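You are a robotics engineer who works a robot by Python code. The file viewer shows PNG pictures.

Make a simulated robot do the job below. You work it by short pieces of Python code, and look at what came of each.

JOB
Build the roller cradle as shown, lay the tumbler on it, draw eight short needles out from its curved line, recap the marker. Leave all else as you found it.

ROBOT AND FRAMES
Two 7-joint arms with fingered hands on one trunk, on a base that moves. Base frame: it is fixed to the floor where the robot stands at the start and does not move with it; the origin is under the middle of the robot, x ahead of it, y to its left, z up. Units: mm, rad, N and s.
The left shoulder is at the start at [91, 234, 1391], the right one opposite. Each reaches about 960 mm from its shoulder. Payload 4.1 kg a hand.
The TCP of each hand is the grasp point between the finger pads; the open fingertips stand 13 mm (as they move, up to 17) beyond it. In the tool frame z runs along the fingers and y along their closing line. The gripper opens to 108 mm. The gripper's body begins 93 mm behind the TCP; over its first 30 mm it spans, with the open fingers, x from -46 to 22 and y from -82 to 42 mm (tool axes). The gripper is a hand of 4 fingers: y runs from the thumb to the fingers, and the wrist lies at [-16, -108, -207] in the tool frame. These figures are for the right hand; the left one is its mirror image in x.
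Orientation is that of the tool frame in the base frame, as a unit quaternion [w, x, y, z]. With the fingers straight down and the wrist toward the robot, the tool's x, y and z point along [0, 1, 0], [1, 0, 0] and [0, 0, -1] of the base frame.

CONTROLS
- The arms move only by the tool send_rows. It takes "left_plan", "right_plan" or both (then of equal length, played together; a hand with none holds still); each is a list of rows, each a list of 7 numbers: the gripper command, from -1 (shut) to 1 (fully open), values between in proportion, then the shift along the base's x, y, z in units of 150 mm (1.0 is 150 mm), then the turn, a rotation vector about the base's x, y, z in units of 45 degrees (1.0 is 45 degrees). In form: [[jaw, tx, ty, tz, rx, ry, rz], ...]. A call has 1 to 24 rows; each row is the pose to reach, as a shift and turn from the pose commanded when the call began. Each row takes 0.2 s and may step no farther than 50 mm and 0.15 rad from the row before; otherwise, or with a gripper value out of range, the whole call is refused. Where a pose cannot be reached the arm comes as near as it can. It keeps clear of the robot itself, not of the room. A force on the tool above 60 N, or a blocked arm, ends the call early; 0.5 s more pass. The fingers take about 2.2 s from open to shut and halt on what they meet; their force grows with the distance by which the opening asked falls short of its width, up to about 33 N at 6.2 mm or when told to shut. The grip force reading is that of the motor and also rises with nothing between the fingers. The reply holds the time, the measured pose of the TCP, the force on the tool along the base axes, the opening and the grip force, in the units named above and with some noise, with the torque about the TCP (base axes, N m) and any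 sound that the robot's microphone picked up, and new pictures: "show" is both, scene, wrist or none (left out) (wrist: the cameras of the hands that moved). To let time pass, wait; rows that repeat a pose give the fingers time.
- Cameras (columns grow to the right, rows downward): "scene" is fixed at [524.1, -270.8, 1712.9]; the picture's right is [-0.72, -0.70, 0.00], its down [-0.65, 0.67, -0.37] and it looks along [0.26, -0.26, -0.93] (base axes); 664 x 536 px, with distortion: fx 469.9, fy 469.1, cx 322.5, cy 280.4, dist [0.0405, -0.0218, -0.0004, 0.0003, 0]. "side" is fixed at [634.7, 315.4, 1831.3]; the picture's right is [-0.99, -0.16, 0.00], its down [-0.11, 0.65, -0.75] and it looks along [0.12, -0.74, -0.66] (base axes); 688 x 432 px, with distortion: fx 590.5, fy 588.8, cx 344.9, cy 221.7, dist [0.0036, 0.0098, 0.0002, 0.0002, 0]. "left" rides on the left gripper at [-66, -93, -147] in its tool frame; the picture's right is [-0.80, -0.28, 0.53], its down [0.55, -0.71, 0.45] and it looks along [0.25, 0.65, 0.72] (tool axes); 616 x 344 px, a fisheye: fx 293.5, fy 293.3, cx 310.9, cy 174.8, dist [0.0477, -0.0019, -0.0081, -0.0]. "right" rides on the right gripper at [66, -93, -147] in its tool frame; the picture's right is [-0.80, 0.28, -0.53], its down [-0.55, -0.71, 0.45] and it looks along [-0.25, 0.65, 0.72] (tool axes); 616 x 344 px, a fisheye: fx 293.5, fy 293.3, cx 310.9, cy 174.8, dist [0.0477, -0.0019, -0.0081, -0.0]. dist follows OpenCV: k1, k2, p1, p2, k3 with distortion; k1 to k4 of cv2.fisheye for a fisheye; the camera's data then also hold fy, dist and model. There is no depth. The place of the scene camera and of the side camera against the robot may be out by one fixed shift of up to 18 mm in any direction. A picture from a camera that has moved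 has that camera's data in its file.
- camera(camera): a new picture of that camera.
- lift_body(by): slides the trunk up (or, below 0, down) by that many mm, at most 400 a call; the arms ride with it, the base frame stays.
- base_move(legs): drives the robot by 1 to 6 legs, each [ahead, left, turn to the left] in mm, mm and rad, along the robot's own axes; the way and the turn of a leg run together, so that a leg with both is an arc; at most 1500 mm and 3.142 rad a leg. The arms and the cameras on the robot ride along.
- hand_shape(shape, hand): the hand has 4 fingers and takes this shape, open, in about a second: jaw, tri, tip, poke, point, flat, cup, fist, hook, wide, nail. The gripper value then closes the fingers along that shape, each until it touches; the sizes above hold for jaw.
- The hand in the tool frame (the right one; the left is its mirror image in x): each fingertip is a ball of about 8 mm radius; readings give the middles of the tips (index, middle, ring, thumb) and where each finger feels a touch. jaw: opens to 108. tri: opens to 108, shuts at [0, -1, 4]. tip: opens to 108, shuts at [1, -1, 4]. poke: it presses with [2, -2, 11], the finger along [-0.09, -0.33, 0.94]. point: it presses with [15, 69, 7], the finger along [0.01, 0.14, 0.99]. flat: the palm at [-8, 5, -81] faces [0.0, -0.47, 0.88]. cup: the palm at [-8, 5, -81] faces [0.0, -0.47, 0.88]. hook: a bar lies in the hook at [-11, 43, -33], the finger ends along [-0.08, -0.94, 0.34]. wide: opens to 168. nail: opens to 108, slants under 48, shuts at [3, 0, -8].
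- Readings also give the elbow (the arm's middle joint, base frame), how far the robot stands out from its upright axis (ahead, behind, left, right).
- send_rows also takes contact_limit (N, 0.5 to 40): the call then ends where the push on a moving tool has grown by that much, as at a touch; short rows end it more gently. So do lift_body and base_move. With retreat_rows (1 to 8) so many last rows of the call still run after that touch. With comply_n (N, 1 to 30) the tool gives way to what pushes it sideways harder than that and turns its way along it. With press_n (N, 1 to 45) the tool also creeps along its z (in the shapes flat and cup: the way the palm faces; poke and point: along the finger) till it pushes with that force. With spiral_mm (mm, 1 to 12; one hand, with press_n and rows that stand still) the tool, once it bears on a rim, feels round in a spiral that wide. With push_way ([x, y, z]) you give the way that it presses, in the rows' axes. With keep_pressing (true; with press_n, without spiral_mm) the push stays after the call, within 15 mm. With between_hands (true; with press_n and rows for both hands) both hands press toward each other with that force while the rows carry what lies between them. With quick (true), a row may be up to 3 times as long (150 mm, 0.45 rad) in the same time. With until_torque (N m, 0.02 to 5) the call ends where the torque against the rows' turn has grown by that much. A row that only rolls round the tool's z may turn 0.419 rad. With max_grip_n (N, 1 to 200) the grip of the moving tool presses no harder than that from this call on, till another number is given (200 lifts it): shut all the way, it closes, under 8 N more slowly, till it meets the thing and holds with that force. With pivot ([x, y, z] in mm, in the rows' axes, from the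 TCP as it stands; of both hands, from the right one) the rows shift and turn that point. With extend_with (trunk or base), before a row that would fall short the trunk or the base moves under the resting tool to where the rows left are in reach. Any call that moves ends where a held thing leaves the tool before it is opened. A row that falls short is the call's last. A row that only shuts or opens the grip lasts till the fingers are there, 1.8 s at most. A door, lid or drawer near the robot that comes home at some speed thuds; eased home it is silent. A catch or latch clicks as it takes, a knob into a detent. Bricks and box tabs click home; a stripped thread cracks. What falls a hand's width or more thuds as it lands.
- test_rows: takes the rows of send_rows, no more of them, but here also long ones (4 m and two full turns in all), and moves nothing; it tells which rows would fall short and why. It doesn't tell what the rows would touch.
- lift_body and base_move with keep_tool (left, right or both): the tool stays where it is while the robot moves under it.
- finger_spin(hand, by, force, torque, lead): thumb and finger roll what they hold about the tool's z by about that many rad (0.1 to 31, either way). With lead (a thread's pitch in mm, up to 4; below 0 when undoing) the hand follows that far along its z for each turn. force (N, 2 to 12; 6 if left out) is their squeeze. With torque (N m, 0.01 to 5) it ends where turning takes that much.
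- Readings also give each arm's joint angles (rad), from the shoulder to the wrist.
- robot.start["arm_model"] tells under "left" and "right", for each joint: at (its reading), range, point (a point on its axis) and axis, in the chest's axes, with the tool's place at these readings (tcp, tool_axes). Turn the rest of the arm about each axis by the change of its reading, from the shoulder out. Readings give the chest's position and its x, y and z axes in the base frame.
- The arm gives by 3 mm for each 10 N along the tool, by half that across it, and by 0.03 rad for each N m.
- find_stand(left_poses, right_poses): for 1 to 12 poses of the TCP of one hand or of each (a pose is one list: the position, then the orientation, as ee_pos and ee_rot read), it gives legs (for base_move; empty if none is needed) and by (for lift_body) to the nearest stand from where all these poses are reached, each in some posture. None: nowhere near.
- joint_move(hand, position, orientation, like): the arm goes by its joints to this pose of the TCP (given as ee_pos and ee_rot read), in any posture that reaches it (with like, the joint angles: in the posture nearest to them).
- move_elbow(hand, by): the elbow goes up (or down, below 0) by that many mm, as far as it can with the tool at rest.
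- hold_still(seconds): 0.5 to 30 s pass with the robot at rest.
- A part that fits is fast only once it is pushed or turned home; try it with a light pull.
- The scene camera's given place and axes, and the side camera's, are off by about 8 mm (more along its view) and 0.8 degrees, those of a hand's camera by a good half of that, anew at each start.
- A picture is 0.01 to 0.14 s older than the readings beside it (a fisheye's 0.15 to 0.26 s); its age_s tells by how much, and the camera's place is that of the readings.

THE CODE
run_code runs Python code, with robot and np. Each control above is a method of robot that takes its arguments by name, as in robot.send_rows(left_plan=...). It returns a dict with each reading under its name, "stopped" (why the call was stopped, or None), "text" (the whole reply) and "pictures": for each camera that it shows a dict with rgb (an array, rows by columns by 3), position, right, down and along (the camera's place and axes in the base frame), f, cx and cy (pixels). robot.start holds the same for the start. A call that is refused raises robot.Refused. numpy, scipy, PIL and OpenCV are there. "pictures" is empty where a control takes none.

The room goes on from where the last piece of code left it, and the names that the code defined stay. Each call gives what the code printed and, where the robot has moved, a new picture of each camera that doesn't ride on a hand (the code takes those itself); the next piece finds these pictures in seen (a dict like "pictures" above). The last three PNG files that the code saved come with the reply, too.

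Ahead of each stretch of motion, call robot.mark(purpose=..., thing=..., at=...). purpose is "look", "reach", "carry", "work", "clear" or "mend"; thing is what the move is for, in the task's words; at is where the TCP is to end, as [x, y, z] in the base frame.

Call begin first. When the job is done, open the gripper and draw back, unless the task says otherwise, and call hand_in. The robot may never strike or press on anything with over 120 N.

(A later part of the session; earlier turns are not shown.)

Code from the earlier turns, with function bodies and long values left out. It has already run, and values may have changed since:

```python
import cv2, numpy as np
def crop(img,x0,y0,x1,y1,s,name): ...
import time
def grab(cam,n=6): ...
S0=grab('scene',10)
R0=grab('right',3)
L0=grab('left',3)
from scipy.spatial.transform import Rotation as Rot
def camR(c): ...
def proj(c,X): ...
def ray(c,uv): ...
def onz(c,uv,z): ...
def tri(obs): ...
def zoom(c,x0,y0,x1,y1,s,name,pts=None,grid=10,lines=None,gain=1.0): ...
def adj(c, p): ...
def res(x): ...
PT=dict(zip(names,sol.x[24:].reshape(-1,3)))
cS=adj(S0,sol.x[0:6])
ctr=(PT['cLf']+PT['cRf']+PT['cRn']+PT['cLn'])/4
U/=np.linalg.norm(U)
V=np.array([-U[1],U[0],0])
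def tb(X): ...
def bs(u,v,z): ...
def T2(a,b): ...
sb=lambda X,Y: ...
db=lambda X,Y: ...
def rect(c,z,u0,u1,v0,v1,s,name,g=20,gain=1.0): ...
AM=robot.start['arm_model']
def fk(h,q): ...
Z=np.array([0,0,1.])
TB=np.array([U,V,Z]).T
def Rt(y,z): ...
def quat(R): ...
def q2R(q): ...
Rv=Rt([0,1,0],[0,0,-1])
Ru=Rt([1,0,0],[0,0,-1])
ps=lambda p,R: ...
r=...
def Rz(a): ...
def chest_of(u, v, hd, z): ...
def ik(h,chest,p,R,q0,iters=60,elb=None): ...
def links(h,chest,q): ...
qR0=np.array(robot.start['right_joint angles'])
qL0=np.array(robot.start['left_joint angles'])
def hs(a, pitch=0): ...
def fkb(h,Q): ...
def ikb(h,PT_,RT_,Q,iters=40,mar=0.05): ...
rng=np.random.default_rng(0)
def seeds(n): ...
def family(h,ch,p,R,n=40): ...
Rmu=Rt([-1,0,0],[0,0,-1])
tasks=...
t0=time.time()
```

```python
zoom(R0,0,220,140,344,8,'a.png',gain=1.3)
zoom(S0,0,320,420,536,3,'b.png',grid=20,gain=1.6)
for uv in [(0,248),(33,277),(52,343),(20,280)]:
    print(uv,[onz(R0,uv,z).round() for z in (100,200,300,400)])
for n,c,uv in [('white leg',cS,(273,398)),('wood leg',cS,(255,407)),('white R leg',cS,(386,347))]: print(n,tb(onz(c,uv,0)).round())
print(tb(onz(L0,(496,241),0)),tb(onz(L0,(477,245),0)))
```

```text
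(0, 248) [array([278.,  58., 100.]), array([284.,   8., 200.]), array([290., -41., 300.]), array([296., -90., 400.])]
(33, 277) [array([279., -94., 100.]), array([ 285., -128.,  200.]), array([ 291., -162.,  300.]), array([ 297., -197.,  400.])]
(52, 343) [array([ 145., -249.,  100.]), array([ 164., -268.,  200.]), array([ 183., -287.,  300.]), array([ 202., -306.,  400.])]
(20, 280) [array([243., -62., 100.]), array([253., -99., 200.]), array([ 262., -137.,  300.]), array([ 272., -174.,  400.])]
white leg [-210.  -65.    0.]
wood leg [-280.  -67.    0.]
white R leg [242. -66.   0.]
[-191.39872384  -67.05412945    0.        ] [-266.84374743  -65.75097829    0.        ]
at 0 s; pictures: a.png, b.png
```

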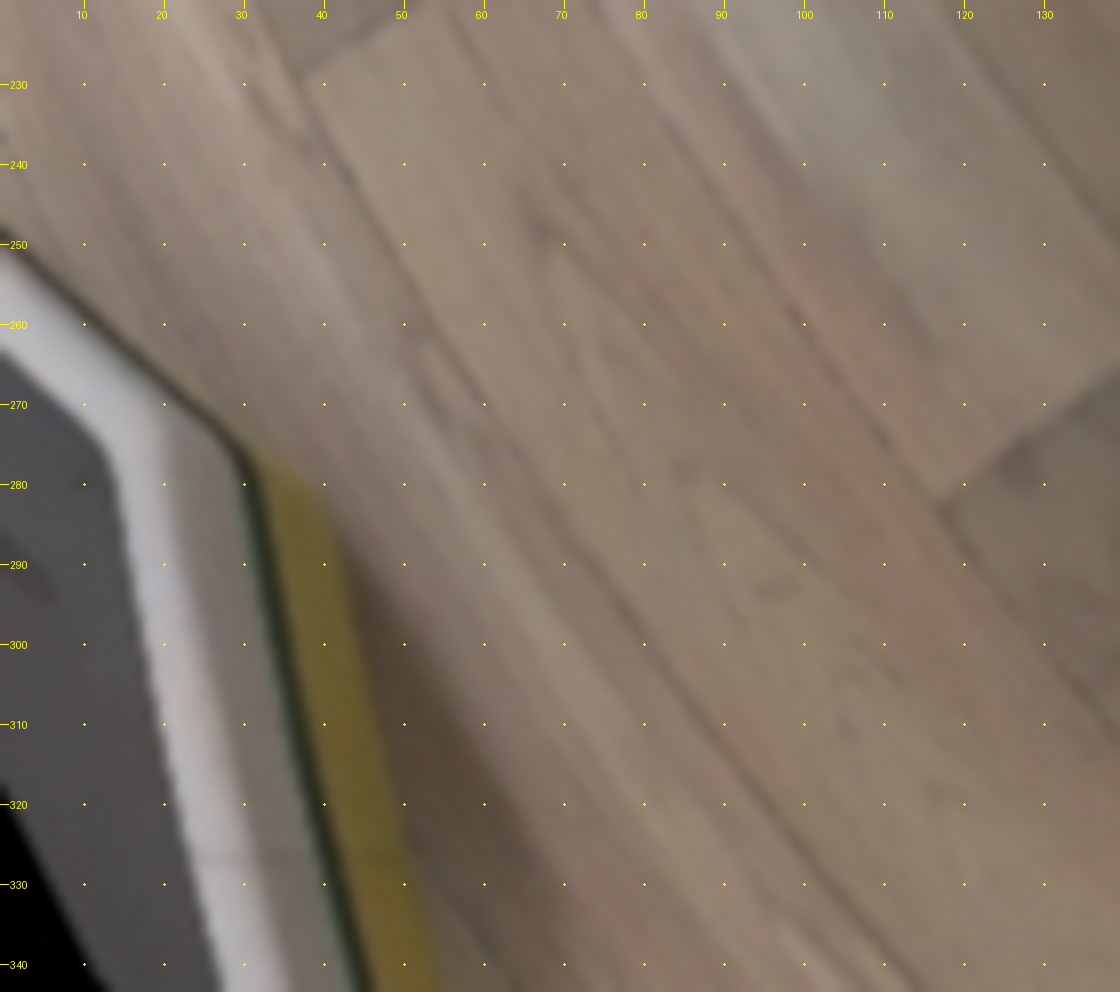

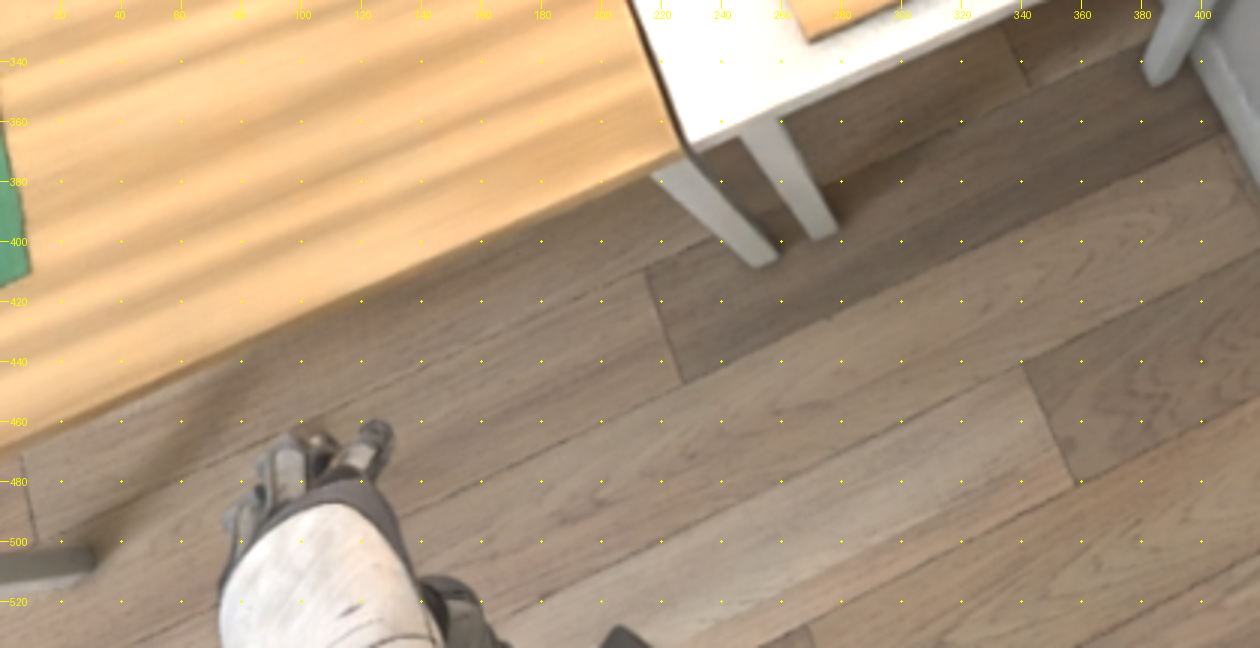

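```python
ST=(-220,-450,-22)
last=robot.start
def upd(r):
    global last
    last=r; return r
def chest_now(): return np.array(last['chest position']), np.array(last['chest axes']).T
def pose(h): return np.array(last[h+'_ee_pos']), q2R(last[h+'_ee_rot'])
ch0=chest_now(); chS=chest_of(*ST,1374)
def to_final(p,R):
    return chS[1]@(p-ch0[0])+chS[0], chS[1]@R
pl,Rl=pose('left'); print('left after drive',tb(to_final(pl,Rl)[0]).round())
pr,Rr=pose('right')
def camat(h,p,R,base=None):
    c=dict(R0 if h=='right' else L0); p0=np.array(robot.start[h+'_ee_pos']); Rr0=q2R(robot.start[h+'_ee_rot'])
    D=R@Rr0.T; c['position']=p+D@(c['position']-p0)
    for k in('right','down','along'): c[k]=D@c[k]
    return c
for P_,yaw,pit in [((370,-240,930),0.35,0.0),((380,-240,950),0.35,0.35),((360,-250,920),0.3,0.2),((340,-250,900),0.3,0.0)]:
    R=Rz(yaw)@Rot.from_rotvec([0,-pit,0]).as_matrix()@Rr
    q,e=ik('right',ch0,np.array(P_,float),R,qR0); L=links('right',chS,q)
    pf,Rf=to_final(np.array(P_,float),R); c=camat('right',pf,Rf)
    print(P_,round(e,1),q.round(2),{k:v.round().tolist() for k,v in L.items()},'tcp',tb(pf).round(), 'slots px',proj(c,[PT['slotRn'],PT['slotRf'],PT['slotLn'],PT['holeR']]).round().tolist())
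```

```text
left after drive [  93.  136. 1024.]
(370, -240, 930) 0.0 [-0.35  0.28 -0.28  2.45  0.2  -1.39 -0.  ] {'sh': [22.0, -481.0, 1376.0], 'el': [70.0, -612.0, 1018.0], 'fore': [88.0, -303.0, 1138.0], 'wr': [153.0, -305.0, 1138.0]} tcp [ 139. -197.  930.] slots px [[285.0, 134.0], [300.0, 104.0], [135.0, 37.0], [238.0, 135.0]]
(380, -240, 950) 0.0 [-0.54  0.16 -0.16  2.47  0.36 -0.97 -0.28] {'sh': [21.0, -484.0, 1378.0], 'el': [2.0, -655.0, 1034.0], 'fore': [92.0, -349.0, 1123.0], 'wr': [155.0, -360.0, 1108.0]} tcp [ 143. -188.  950.] slots px [[241.0, 193.0], [253.0, 166.0], [96.0, 97.0], [197.0, 193.0]]
(360, -250, 920) 0.0 [-0.54  0.16 -0.19  2.44  0.25 -1.07 -0.19] {'sh': [21.0, -484.0, 1378.0], 'el': [0.0, -655.0, 1034.0], 'fore': [87.0, -344.0, 1112.0], 'wr': [150.0, -358.0, 1102.0]} tcp [ 145. -210.  920.] slots px [[262.0, 145.0], [273.0, 118.0], [112.0, 53.0], [219.0, 145.0]]
(340, -250, 900) 0.0 [-0.48  0.22 -0.25  2.42  0.16 -1.27 -0.07] {'sh': [21.0, -483.0, 1377.0], 'el': [27.0, -645.0, 1029.0], 'fore': [81.0, -328.0, 1111.0], 'wr': [146.0, -337.0, 1108.0]} tcp [ 137. -229.  900.] slots px [[298.0, 103.0], [309.0, 76.0], [143.0, 11.0], [253.0, 103.0]]
at 0 s; pictures: none, as the robot has not moved
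```

```python
from scipy.ndimage import gaussian_filter1d
grip={'left':1.0,'right':1.0}
def g_of(w): return float(np.clip(w/54.-1,-1,1))
def path(h,wps,step=42.,rstep=0.13,n=None,smooth=0.06,start=None):
    p0,R0_=pose(h) if start is None else start
    Ps=[p0]+[np.array(w[0],float) for w in wps]; Rs=[R0_]
    for w in wps: Rs.append(Rs[-1] if len(w)<2 or w[1] is None else w[1])
    rv=[np.zeros(3)]+[Rot.from_matrix(R@R0_.T).as_rotvec() for R in Rs[1:]]
    X=np.c_[np.array(Ps)-p0,np.array(rv)]
    seg=np.maximum(np.linalg.norm(np.diff(X[:,:3],axis=0),axis=1)/step,np.linalg.norm(np.diff(X[:,3:],axis=0),axis=1)/rstep)+1e-6
    s=np.r_[0,np.cumsum(seg)]; M=400; ss=np.linspace(0,s[-1],M)
    Y=np.stack([np.interp(ss,s,X[:,k]) for k in range(6)],1)
    if len(wps)>1 and smooth>0:
        Ye=np.vstack([2*Y[0]-Y[:0:-1],Y,2*Y[-1]-Y[-2::-1]]); Y=gaussian_filter1d(Ye,smooth*M,axis=0)[M-1:2*M-1]
    if n is None: n=max(2,int(np.ceil(s[-1]+1.5)))
    w=np.ones(n); 
    if n>=4: w[0]=w[-1]=0.45; 
    if n>=8: w[0]=w[-1]=0.35; w[1]=w[-2]=0.8
    t=np.cumsum(w)/w.sum()
    out=np.stack([np.interp(t*s[-1],ss,Y[:,k]) for k in range(6)],1); out[-1]=X[-1]
    return out
def rows_of(h,Y,g=None):
    n=len(Y); g=grip[h] if g is None else g
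    gs=np.full(n,g) if np.isscalar(g) else np.array(g)
    return [[float(gs[i])]+list(map(float,Y[i,:3]/150))+list(map(float,Y[i,3:]/(np.pi/4))) for i in range(n)]
def rep(r,hs_=('left','right')):
    print('t',r.get('t'),'stopped:',r['stopped'])
    for h in hs_:
        p,R=pose(h); A=TB.T@R
        print(' ',h,'tcp',tb(p).round(1),'y',A[:,1].round(3),'z',A[:,2].round(3),'F',(TB.T@np.array(r[h+'_force'])).round(1),'M',(TB.T@np.array(r[h+'_moment'])).round(2),'w',r[h+'_width'],'gf',r[h+'_gripper_force'],'el',tb(r[h+'_elbow']).round(),'q',np.round(r[h+'_joint angles'],2).tolist())
    known=('left_','right_','t:','trunk','robot x','stands','chest')
    ex=[l for l in r['text'].split('\n') if not l.startswith(known) or 'touch' in l or 'mean' in l]
    if ex: print('  ',ex)
def send(h,Y,g=None,**kw):
    rows=rows_of(h,Y,g); r=upd(robot.send_rows(**{h+'_plan':rows},**kw)); grip[h]=rows[-1][0]; rep(r,(h,)); return r
def test(h,Y): 
    t=robot.test_rows(**{h+'_plan':rows_of(h,Y)})['text']; print('test:',t.split('\n'+h+' fingertips')[0]); return 'every row is in reach' in t
def go(h,wps,g=None,step=42.,rstep=0.13,n=None,smooth=0.06,check=True,**kw):
    Y=path(h,wps,step,rstep,n,smooth)
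    if check and not test(h,Y): print('NOT SENT'); return None
    return send(h,Y,g,**kw)
R=Rz(0.35)@Rot.from_rotvec([0,-0.1,0]).as_matrix()@Rr
robot.mark(purpose='reach',thing='the table with the cradle parts (right arm drawn in from the wall)',at=[372,-240,940])
r=go('right',[((372,-240,940),R)])
print(r['text'])
```

```text
test: every row is in reach
t 3.0 stopped: None
  right tcp [-102.8 -514.8  943.7] y [-0.656  0.749  0.094] z [-0.063  0.069 -0.996] F [ 0.8  0.7 -0.4] M [ 0.01 -0.03 -0.03] w 107.6 gf 0.1 el [ 128. -893. 1021.] q [-0.42, 0.25, -0.26, 2.5, 0.2, -1.29, -0.06]
   ["right joints allow a turn about the tool's z of: [0.524, -4.712]"]
t: 3.0
left_ee_pos: [661.3, -72.1, 1024.6]
left_ee_rot: [-0.001, 0.707, 0.707, 0.0]
left_force: [0.2, -0.1, -0.2]
left_moment: [0.04, -0.02, -0.01]
left_width: 107.4
left_gripper_force: 0.0
left_shape: jaw
left_fingertips: [[-8.0, 61.1, 3.9], [10.4, 61.4, 4.1], [28.3, 62.6, -0.6], [6.6, -60.8, 1.8]]
left_joint angles: [1.382, 0.384, -1.382, 1.37, -2.344, 1.255, -1.731]
left_elbow: [467.5, 254.3, 1326.5]
right_ee_pos: [370.5, -239.6, 943.7]
right_ee_rot: [0.026, 0.572, 0.819, 0.039]
right_force: [0.4, -1.0, -0.4]
right_moment: [-0.03, 0.0, -0.03]
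right_width: 107.6
right_gripper_force: 0.1
right_shape: jaw
right_fingertips: [[8.9, 61.4, 3.5], [-10.3, 62.3, 3.9], [-28.1, 61.7, 0.1], [-6.7, -60.6, 2.1]]
right_joint angles: [-0.415, 0.25, -0.258, 2.496, 0.204, -1.29, -0.058]
right_elbow: [-65.5, -319.5, 1021.2]
right joints allow a turn about the tool's z of: [0.524, -4.712]
trunk travel left (down, up): [-881.0, 59.0]
robot x, y, heading: [1.4, -2.0, 0.002]
stands out: [743.0, 289.0, 325.0, 383.0]
chest position: [3.4, -1.8, 1374.3]
chest axes: [[1.0, 0.0, -0.0029], [0.0, 1.0, 0.0009], [0.0029, -0.0009, 1.0]]
at 3 s; pictures: scene, side
```

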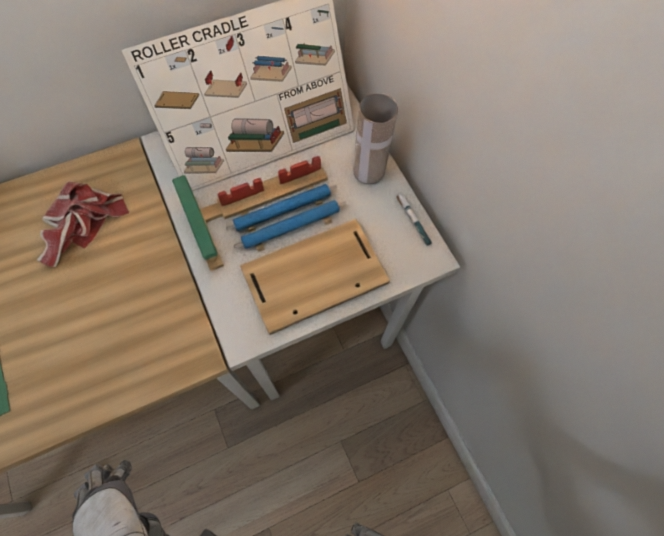

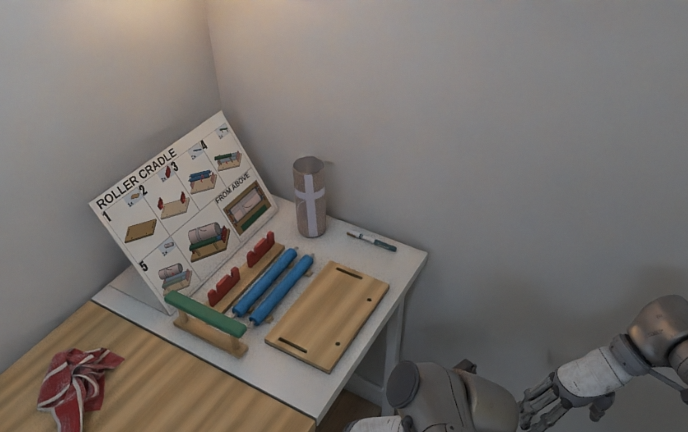

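```python
R1=grab('right',3)
def follow(h,ch,poses,q0,verbose=True):
    q=np.array(q0,float); cp,cR=ch; x,Rc,_,_=fk(h,q); p0=cR@x+cp; Ra=cR@Rc
    for n,p,R in poses:
        rv=Rot.from_matrix(R@Ra.T).as_rotvec(); em=0
        for t in np.linspace(0,1,9)[1:]:
            q,e=ik(h,ch,p0+(p-p0)*t,Rot.from_rotvec(rv*t).as_matrix()@Ra,q,iters=25); em=max(em,e)
        p0,Ra=p,R; L=links(h,ch,q)
        if verbose: print(' ',n,round(em,1),round(e,1),q.round(2),'el',L['el'].round(),'fore',L['fore'].round(),'wr',L['wr'].round())
    return q
seq=[('pL',bs(-70,235,842),Rv),('pLpl',bs(-119,19,842),Ru),('pR',bs(70,235,842),Rv),('pRpl',bs(119,19,842),Ru),('rol',bs(0,170,820),Rv),('rolp',bs(0,-7,860),Rv),('gr',bs(-180,190,878),Ru),('grp',bs(0,-61,890),Rv),('mk',bs(252,0,807),Ru)]
for z in (1374,1310):
    print(z,'flipped'); follow('left',chest_of(*ST,z),seq,qL0)
    print(z,'normal'); follow('left',chest_of(*ST,z),seq,[1.0,.39,-1.0,1.4,0.5,-1.3,1.2])
```

```text
1374 flipped
  pL 0.0 0.0 [ 1.09  0.48 -1.46  1.14 -2.55  1.08 -1.51] el [-362.   70. 1230.] fore [ -82.  179. 1088.] wr [ -86.  127. 1049.]
  pLpl 0.0 0.0 [ 1.3   0.69 -2.01  1.71 -2.65  0.22 -2.19] el [-413.  100. 1320.] fore [-185.   73. 1081.] wr [-227.   35. 1049.]
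  pR 0.2 0.1 [ 1.18  0.04 -1.38  0.48 -2.47  0.95 -1.73] el [-204.    4. 1222.] fore [  44.  178. 1088.] wr [  54.  127. 1049.]
  pRpl 79.0 79.0 [ 1.17  0.24 -1.71  1.02 -1.57  0.36 -2.97] el [-270.   42. 1225.] fore [1.000e+00 9.900e+01 1.042e+03] wr [  12.   36. 1051.]
  rol 0.2 0.0 [ 1.04  0.29 -1.4   1.08 -2.66  1.19 -1.46] el [-306.   39. 1194.] fore [  -9.  114. 1066.] wr [ -16.   62. 1027.]
  rolp 0.0 0.0 [ 1.01  0.26 -1.48  1.59 -2.72  1.64 -1.15] el [-298.   27. 1180.] fore [  10.  -68. 1103.] wr [ -16. -115. 1067.]
  gr 0.3 0.0 [ 1.53  0.66 -2.4   1.3  -2.54 -0.36 -2.09] el [-380.  106. 1391.] fore [-243.  238. 1119.] wr [-288.  206. 1085.]
  grp 0.3 0.3 [ 0.91  0.21 -1.36  1.74 -2.83  1.86 -1.21] el [-301.    3. 1146.] fore [   7. -120. 1134.] wr [ -16. -169. 1097.]
  mk 279.6 279.6 [ 1.14 -0.37 -1.75  0.06 -0.75  0.71 -2.97] el [-113. -124. 1193.] fore [ 124.   42. 1030.] wr [ 166.    8. 1067.]
1374 normal
  pL 0.0 0.0 [ 0.7   0.37 -1.12  1.29  0.15 -1.26  1.55] el [-390.  -12. 1107.] fore [ -85.   75. 1010.] wr [ -86.  127. 1049.]
  pLpl 0.0 0.0 [ 0.82  0.84 -1.67  1.91  0.44 -0.48  0.58] el [-530.   39. 1204.] fore [-256.  -19. 1028.] wr [-227.   35. 1049.]
  pR 0.1 0.0 [ 0.92 -0.03 -1.13  0.68  0.19 -1.1   1.54] el [-224.  -43. 1143.] fore [  55.   75. 1010.] wr [  54.  127. 1049.]
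  pRpl 0.1 0.1 [ 0.97  0.27 -1.55  1.39  0.76 -0.59  0.41] el [-310.   22. 1166.] fore [ -10.  -24. 1033.] wr [  11.   35. 1049.]
  rol 0.1 0.0 [ 0.64  0.14 -1.05  1.17 -0.03 -1.32  1.55] el [-326.  -64. 1075.] fore [-15.  10. 988.] wr [ -16.   62. 1027.]
  rolp 0.0 0.0 [ 0.42  0.09 -1.18  1.61 -0.23 -1.72  1.62] el [-350. -138. 1028.] fore [ -19. -167. 1028.] wr [ -16. -115. 1067.]
  gr 0.3 0.1 [ 1.18  0.93 -1.83  1.65  1.65 -0.23 -0.4 ] el [-509.   86. 1320.] fore [-268.  146. 1100.] wr [-288.  206. 1085.]
  grp 0.2 0.1 [ 0.41  0.07 -1.27  1.74 -0.25 -1.88  1.66] el [-344. -148. 1025.] fore [ -22. -221. 1058.] wr [ -16. -169. 1097.]
  mk 0.2 0.0 [ 1.11 -0.32 -1.64  0.46  1.52 -0.43 -0.22] el [-126. -108. 1188.] fore [ 155.  -47. 1023.] wr [ 144.   16. 1014.]
1310 flipped
  pL 0.0 0.0 [ 1.16  0.57 -1.44  1.3  -2.48  1.18 -1.52] el [-379.   86. 1204.] fore [ -83.  179. 1088.] wr [ -86.  127. 1049.]
  pLpl 0.0 0.0 [ 1.4   0.78 -2.    1.83 -2.42  0.24 -2.37] el [-430.  105. 1304.] fore [-191.   82. 1076.] wr [-227.   35. 1049.]
  pR 0.1 0.0 [ 1.23  0.18 -1.35  0.77 -2.46  1.12 -1.68] el [-236.   39. 1189.] fore [  47.  179. 1088.] wr [  54.  127. 1049.]
  pRpl 36.0 36.0 [ 1.34  0.3  -1.8   1.19 -1.58  0.35 -2.97] el [-266.   67. 1229.] fore [  11.  100. 1049.] wr [  11.   35. 1049.]
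  rol 0.2 0.0 [ 1.21  0.37 -1.54  1.24 -2.48  1.24 -1.36] el [-305.   70. 1195.] fore [  -3.  113. 1065.] wr [ -16.   62. 1027.]
  rolp 0.0 0.0 [ 1.23  0.29 -1.57  1.69 -2.5   1.66 -1.02] el [-273.   58. 1192.] fore [  18.  -71. 1100.] wr [ -16. -115. 1067.]
  gr 0.3 0.0 [ 1.68  0.71 -2.46  1.44 -2.53 -0.36 -2.04] el [-384.  102. 1388.] fore [-242.  236. 1120.] wr [-288.  206. 1085.]
  grp 0.3 0.1 [ 1.08  0.23 -1.38  1.83 -2.63  1.92 -1.1 ] el [-278.   35. 1141.] fore [  13. -123. 1132.] wr [ -16. -169. 1097.]
  mk 170.2 170.2 [ 1.13 -0.19 -1.31  0.37 -1.51  0.58 -2.97] el [-148.  -62. 1138.] fore [117.  77. 995.] wr [ 149.   26. 1019.]
1310 normal
  pL 0.0 0.0 [ 0.74  0.43 -1.07  1.47  0.21 -1.41  1.52] el [-403.    7. 1062.] fore [ -83.   75. 1010.] wr [ -86.  127. 1049.]
  pLpl 0.0 0.0 [ 0.82  0.91 -1.53  2.08  0.59 -0.63  0.47] el [-550.   40. 1158.] fore [-251.  -23. 1031.] wr [-227.   35. 1049.]
  pR 0.2 0.2 [ 0.94  0.08 -1.09  0.96  0.23 -1.3   1.52] el [-252.  -14. 1090.] fore [  57.   75. 1010.] wr [  54.  127. 1049.]
  pRpl 0.1 0.0 [ 1.    0.33 -1.45  1.56  0.78 -0.74  0.41] el [-324.   38. 1120.] fore [ -10.  -24. 1033.] wr [  11.   35. 1049.]
  rol 0.0 0.0 [ 0.7   0.22 -1.07  1.38  0.07 -1.48  1.55] el [-340.  -35. 1030.] fore [-15.  10. 988.] wr [ -16.   62. 1027.]
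  rolp 0.0 0.0 [ 0.53  0.13 -1.2   1.78 -0.12 -1.9   1.65] el [-343.  -99.  984.] fore [ -21. -167. 1028.] wr [ -16. -115. 1067.]
  gr 0.2 0.1 [ 1.06  1.04 -1.52  1.79  1.5  -0.48 -0.31] el [-557.   68. 1250.] fore [-272.  144. 1097.] wr [-288.  206. 1085.]
  grp 24.6 24.6 [ 0.51  0.07 -1.26  1.89 -0.16 -1.98  1.66] el [-327. -118.  978.] fore [ -22. -221. 1059.] wr [ -16. -170. 1098.]
  mk 0.1 0.1 [ 1.14 -0.1  -1.54  0.92  1.07 -0.56  0.22] el [-173.  -38. 1135.] fore [ 132.  -47. 1005.] wr [ 144.   16. 1014.]
at 3 s; pictures: none, as the robot has not moved
```

```python
def from_final(p,R):
    c=chest_now(); return c[1]@(chS[1].T@(p-chS[0]))+c[0], Rz(last['robot x, y, heading'][2])@chS[1].T@R
p,R=from_final(bs(-70,205,990),Rv); print(p)
q,e=ik('left',chest_now(),p,R,[0.8,0.4,-1.1,1.3,0.15,-1.26,1.55]); print(q.round(2),e)
robot.mark(purpose='reach',thing='first red end plate',at=list(map(float,p)))
r=upd(robot.joint_move(hand='left',position=list(map(float,p)),orientation=list(map(float,quat(R))),like=list(map(float,q)))); rep(r)
L1=grab('left',3)
```

```text
[661.78281375 104.8353405  988.48312117]
[ 0.78  0.48 -1.02  1.73  0.26 -1.65  1.52] 0.013879373125485818
t 7.7 stopped: None
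  left tcp [-528.8 -366.5  989.6] y [-0.683  0.73  -0.003] z [ 0.004 -0.001 -1.   ] F [0.7 0.3 0.6] M [ 0.01  0.01 -0.03] w 107.8 gf 0.0 el [-649. -737. 1134.] q [0.75, 0.46, -0.98, 1.74, 0.23, -1.67, 1.48]
  right tcp [-102.8 -515.3  944.1] y [-0.656  0.749  0.094] z [-0.063  0.069 -0.996] F [ 0.2  0.3 -0.3] M [-0.03  0.01 -0.03] w 107.6 gf 0.1 el [ 128. -893. 1021.] q [-0.42, 0.25, -0.26, 2.5, 0.21, -1.29, -0.06]
at 8 s; pictures: scene, side
```

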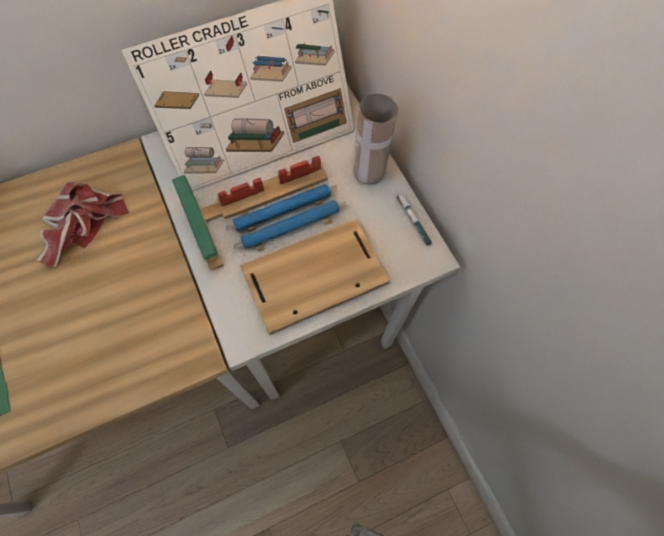

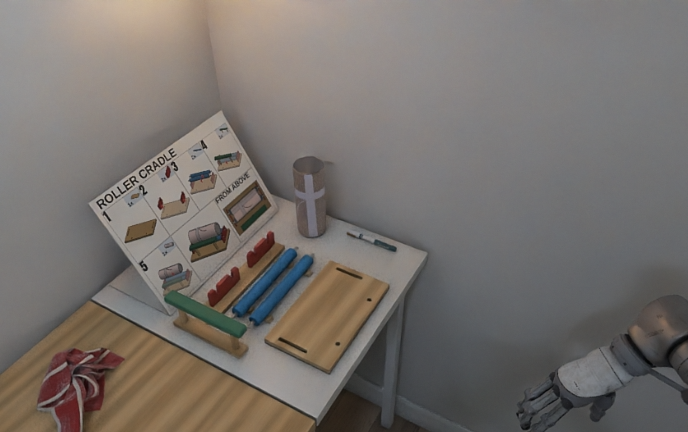

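```python
def leg_to(u,v,hd):
    x,y,th=last['robot x, y, heading']; tgt=bs(u,v,0)[:2]; dth=np.arctan2(V[1],V[0])+np.radians(hd)-th
    d=Rz(-th)[:2,:2]@(tgt-[x,y]); k=1 if abs(dth)<1e-6 else (dth/2)/np.sin(dth/2)
    vv=Rz(-dth/2)[:2,:2]@d*k
    return [float(vv[0]),float(vv[1]),float(dth)]
lg=leg_to(*ST); print(lg)
robot.mark(purpose='reach',thing='first red end plate',at=list(map(float,bs(-70,205,990))))
r=upd(robot.base_move(legs=[lg])); rep(r)
x,y,th=r['robot x, y, heading']; print(tb([x,y,0]),np.degrees(th-np.arctan2(V[1],V[0])),r['chest position'])
L2=grab('left',4); R2=grab('right',4)
crop(L2['rgb'],0,0,616,344,2,'a.png'); crop(R2['rgb'],0,0,616,344,2,'b.png')
```

```text
[506.3154226900267, 32.4376126559075, -0.7537495042974143]
t 11.6 stopped: None
  left tcp [-53.3 198.8 989.2] y [ 0.016  1.    -0.004] z [ 0.002 -0.004 -1.   ] F [-0.   1.2 -0.6] M [ 0.02 -0.03 -0.06] w 107.8 gf 0.1 el [-397.   15. 1131.] q [0.75, 0.46, -0.98, 1.74, 0.23, -1.67, 1.48]
  right tcp [ 149.4 -205.1  942.8] y [0.053 0.994 0.096] z [ 0.003  0.096 -0.995] F [ 0.2  0.1 -0.7] M [0.01 0.01 0.01] w 107.6 gf 0.1 el [  54. -634. 1023.] q [-0.42, 0.25, -0.26, 2.5, 0.21, -1.29, -0.06]
[-215.30111219 -450.95140059    0.        ] -23.16026793680597 [472.9, -160.7, 1374.5]
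at 12 s; pictures: scene, side, a.png, b.png
```

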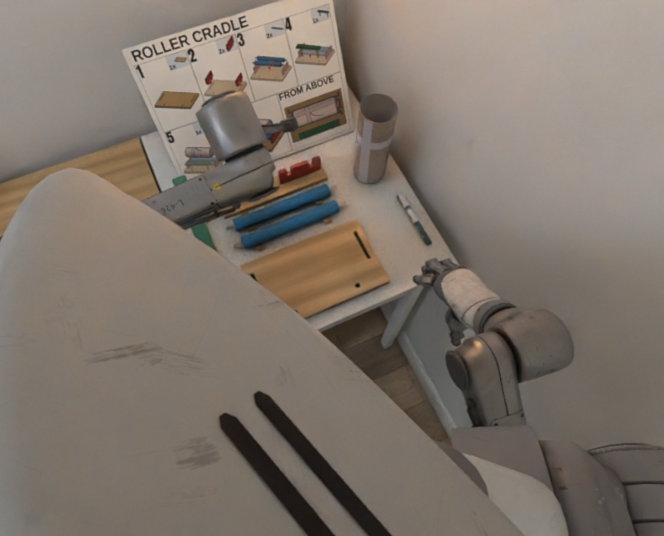

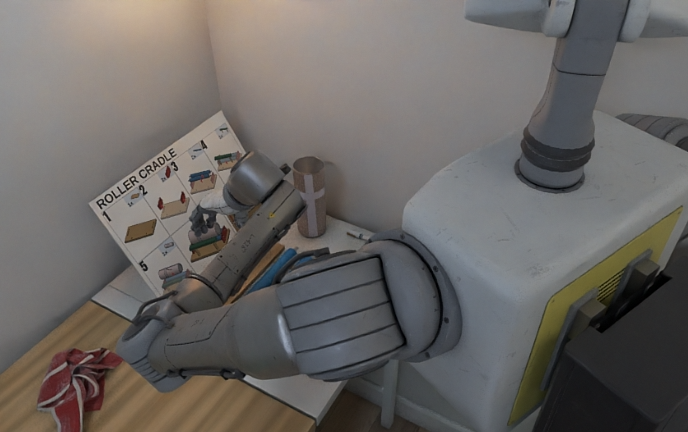

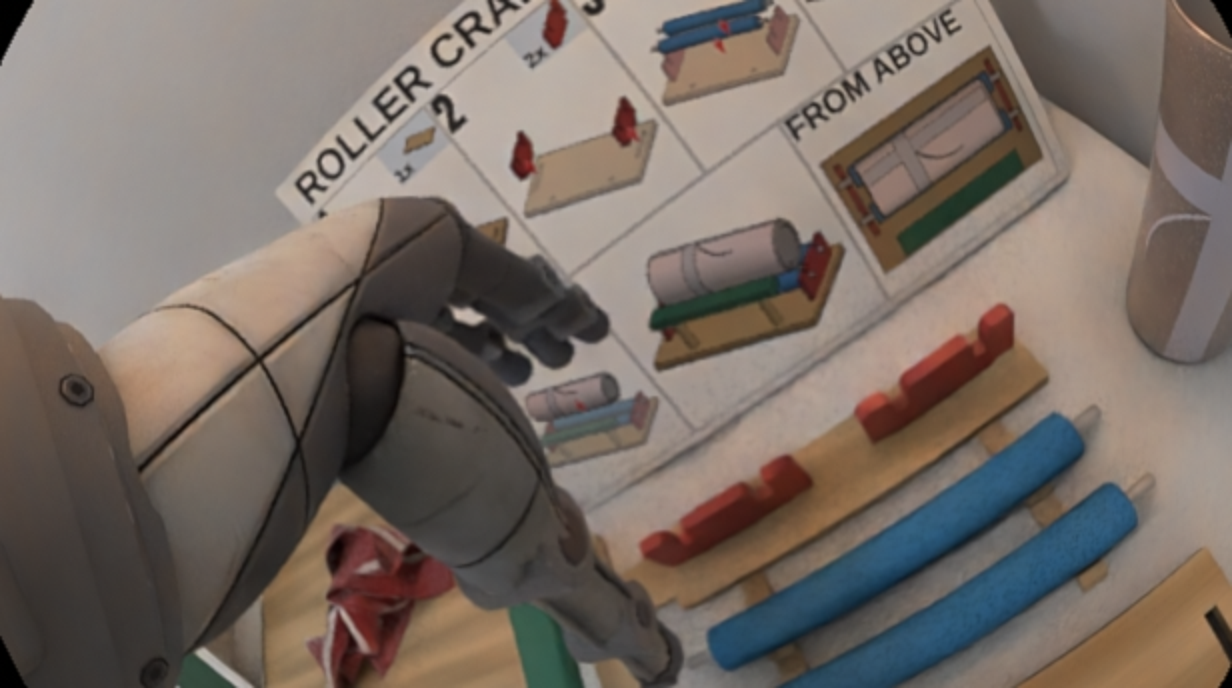

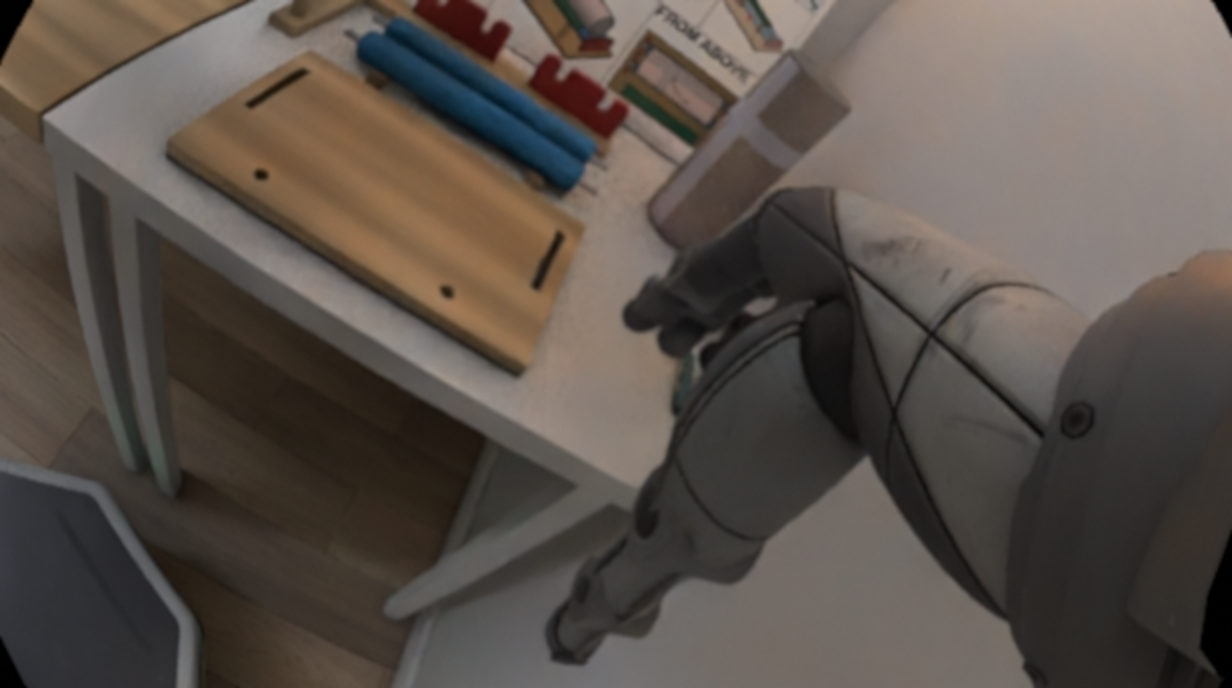

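```python
def box(u0,u1,v0,v1,z0,z1):
    c=[(u0,v0),(u1,v0),(u1,v1),(u0,v1),(u0,v0)]
    L=[[ (a,b,z) for a,b in c] for z in (z0,z1)]+[[(a,b,z0),(a,b,z1)] for a,b in c[:4]]
    return L
def dens(L,n=8):
    out=[]
    for l in L:
        l=np.array(l,float); pts=[l[0]]
        for a,b in zip(l[:-1],l[1:]): pts+=[a+(b-a)*t for t in np.linspace(0,1,n+1)[1:]]
        out.append(np.array(pts))
    return out
def BS(P): P=np.atleast_2d(np.array(P,float)); return P@TB.T+[ctr[0],ctr[1],0]
def pl(c,L): return [proj(c,BS(l)) for l in dens(L)]
def circ(u,v,z,r,n=24): return [(u+r*np.cos(a),v+r*np.sin(a),z) for a in np.linspace(0,2*np.pi,n+1)]
model=box(-120,-20,231.5,239.5,812.4,852.4)+box(20,120,231.5,239.5,812.4,852.4)+box(-135,135,-80,80,800.4,812.4)+box(-123,-115,-16.4,54,812.4,812.4)+box(115,123,-16.4,54,812.4,812.4)+[circ(-70,-61.3,812.4,5),circ(70,-61.3,812.4,5)]
zoom(L2,300,130,616,344,4,'a.png',lines=pl(L2,model),grid=20)
zoom(R2,70,0,330,195,5,'b.png',lines=pl(R2,model),grid=20)
zoom(L2,390,0,616,190,6,'c.png',grid=0,gain=1.2)
```

```text
at 12 s; pictures: a.png, b.png, c.png
```

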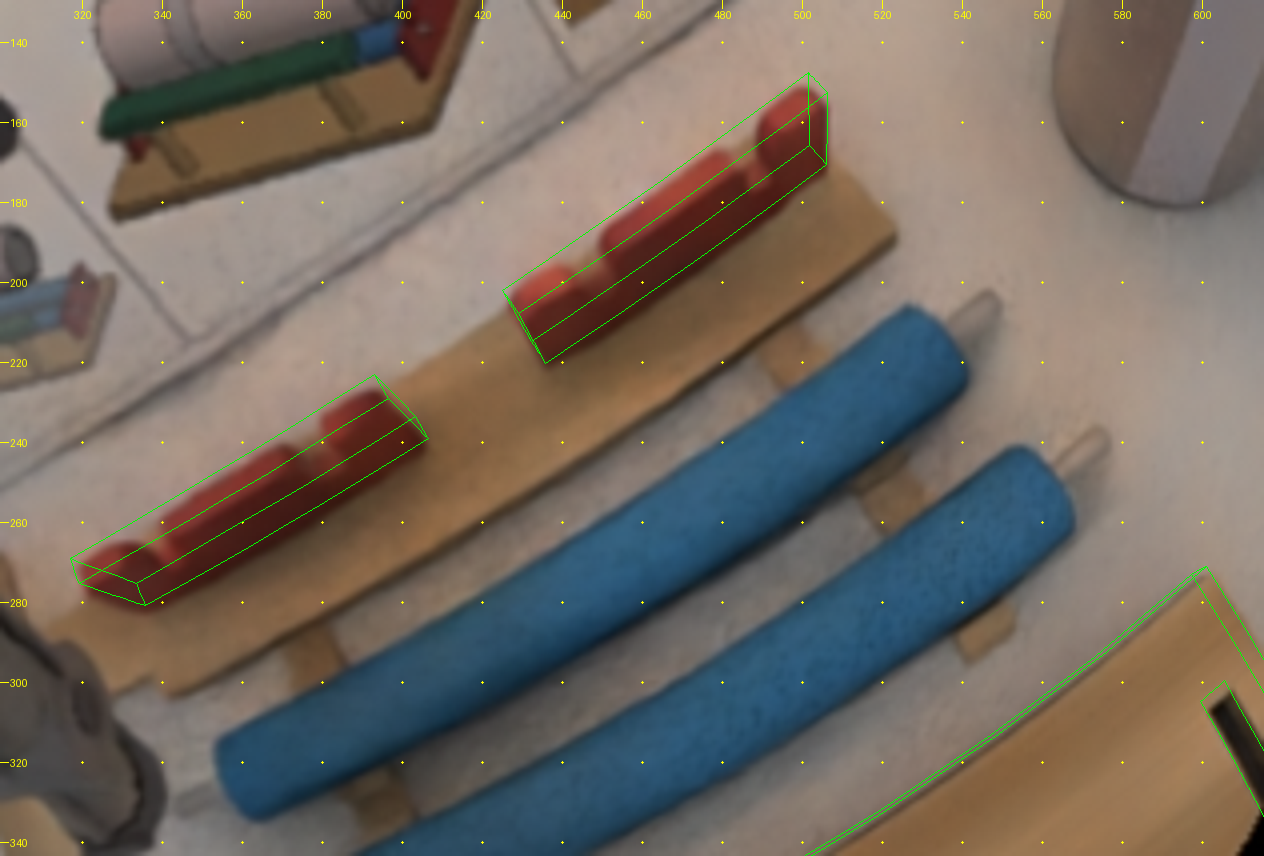

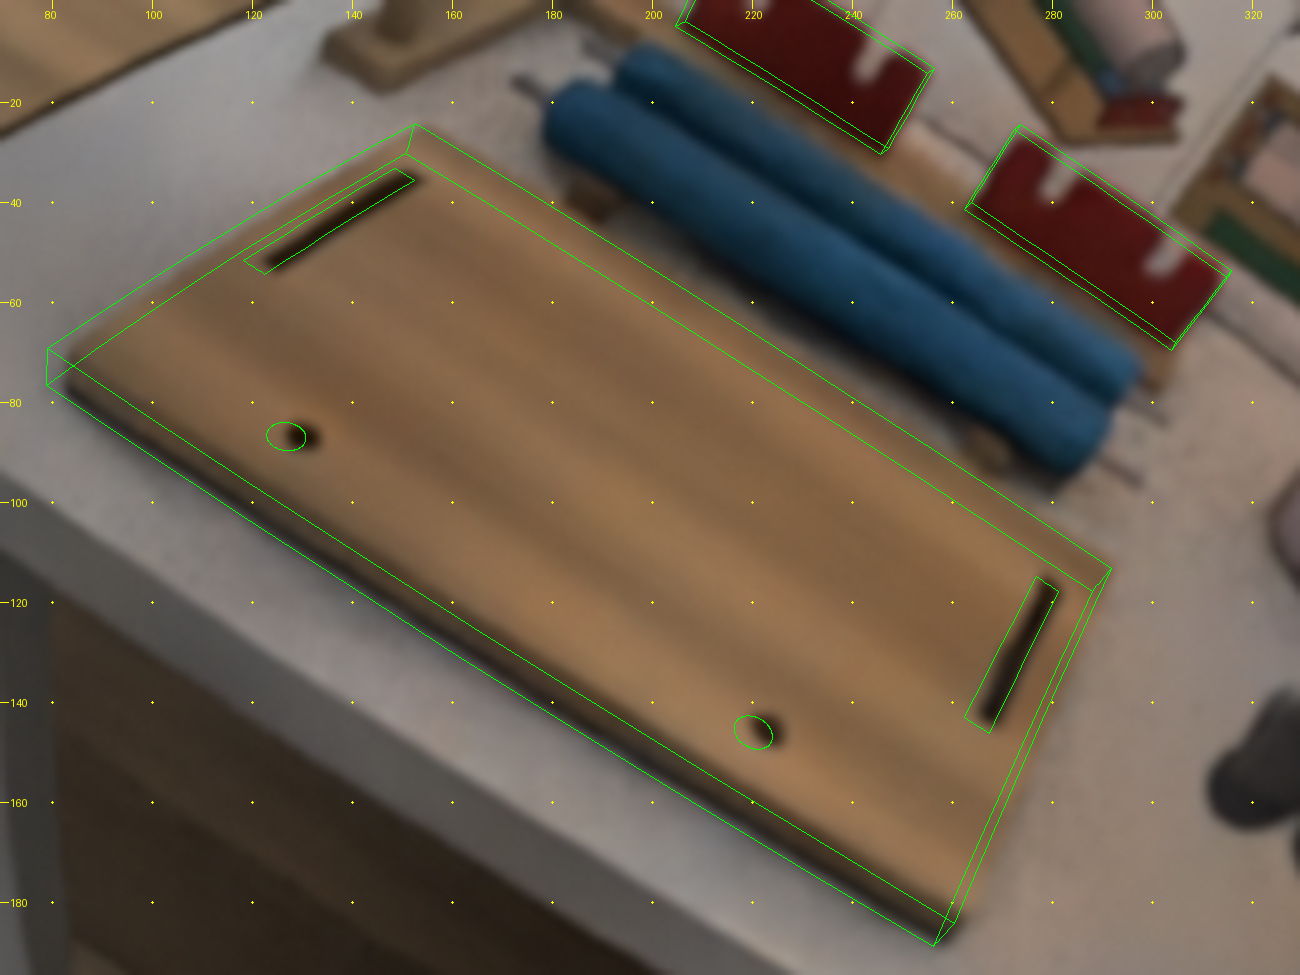

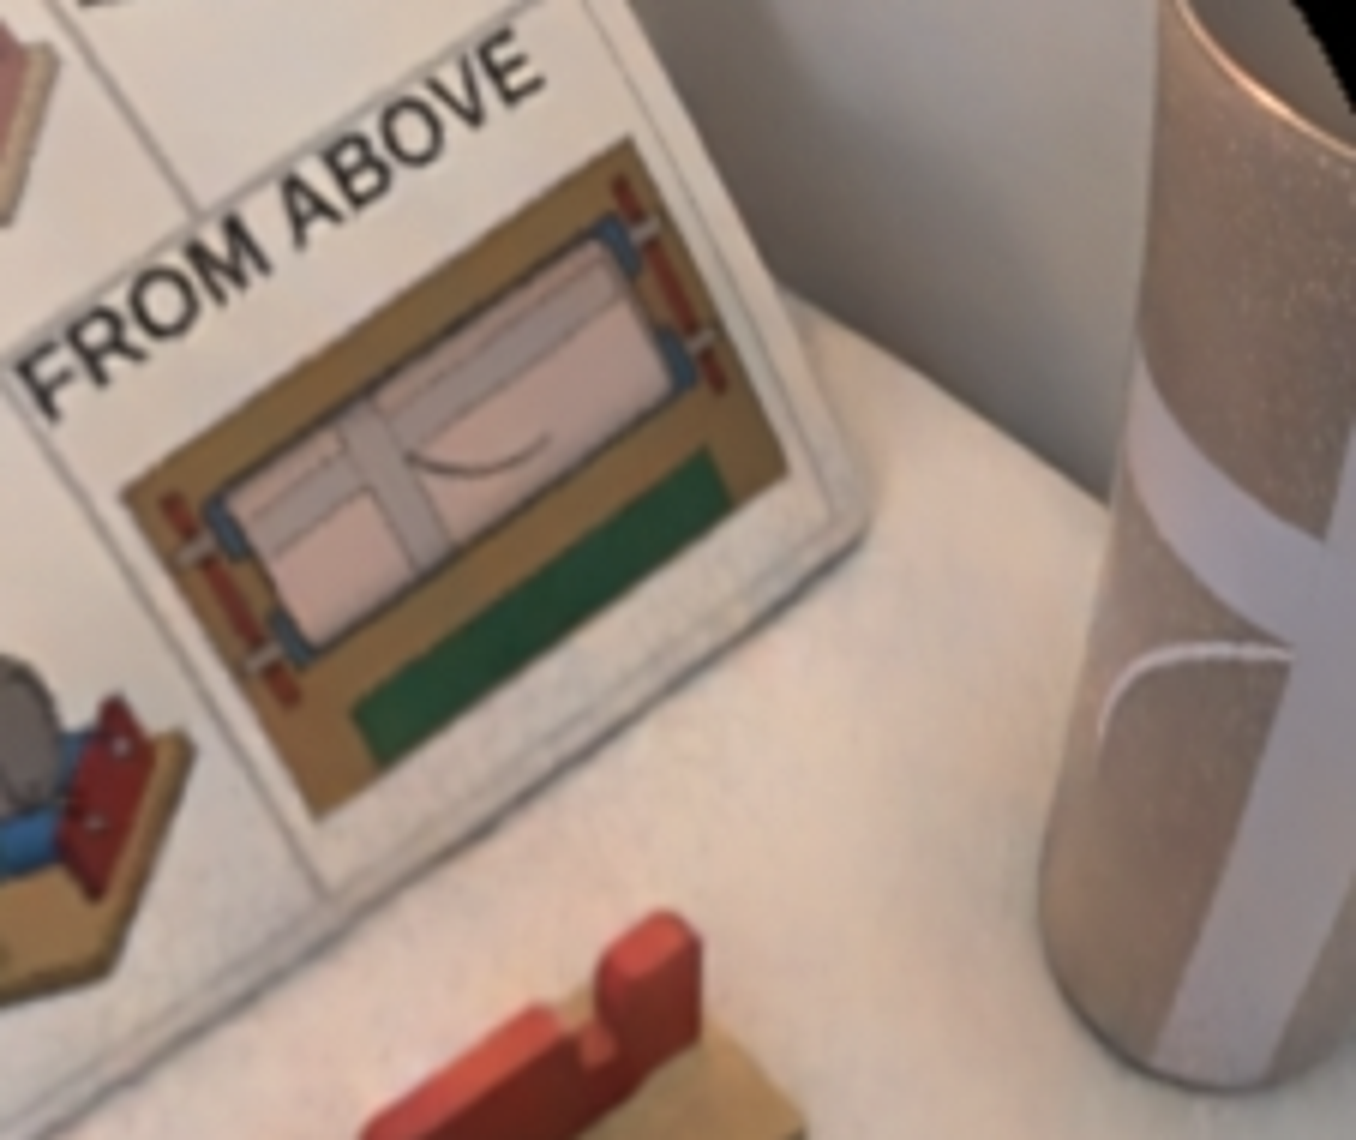

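```python
poses={'L0':(np.array(robot.start['left_ee_pos']),q2R(robot.start['left_ee_rot'])),'L2':pose('left'),'R2':pose('right')}
r=upd(robot.lift_body(by=-65)); rep(r)
L3=grab('left',4); R3=grab('right',4); poses['L3']=pose('left'); poses['R3']=pose('right')
zoom(L3,280,80,616,344,4,'a.png',lines=pl(L3,model),grid=20)
zoom(R3,40,0,330,195,5,'b.png',lines=pl(R3,model),grid=20)
```

```text
t 13.0 stopped: None
  left tcp [-52.1 199.4 925. ] y [ 0.016  1.    -0.004] z [ 0.002 -0.004 -1.   ] F [-0.4  0.5  0.2] M [-0.02  0.02  0.  ] w 107.8 gf 0.0 el [-397.   16. 1069.] q [0.75, 0.46, -0.98, 1.74, 0.23, -1.67, 1.48]
  right tcp [ 150.1 -204.8  878.3] y [0.053 0.994 0.098] z [ 0.004  0.098 -0.995] F [ 0.  -0.9 -0.3] M [ 0.   -0.01 -0.03] w 107.6 gf 0.0 el [  53. -637.  960.] q [-0.42, 0.25, -0.26, 2.5, 0.21, -1.29, -0.06]
at 13 s; pictures: scene, side, a.png, b.png
```

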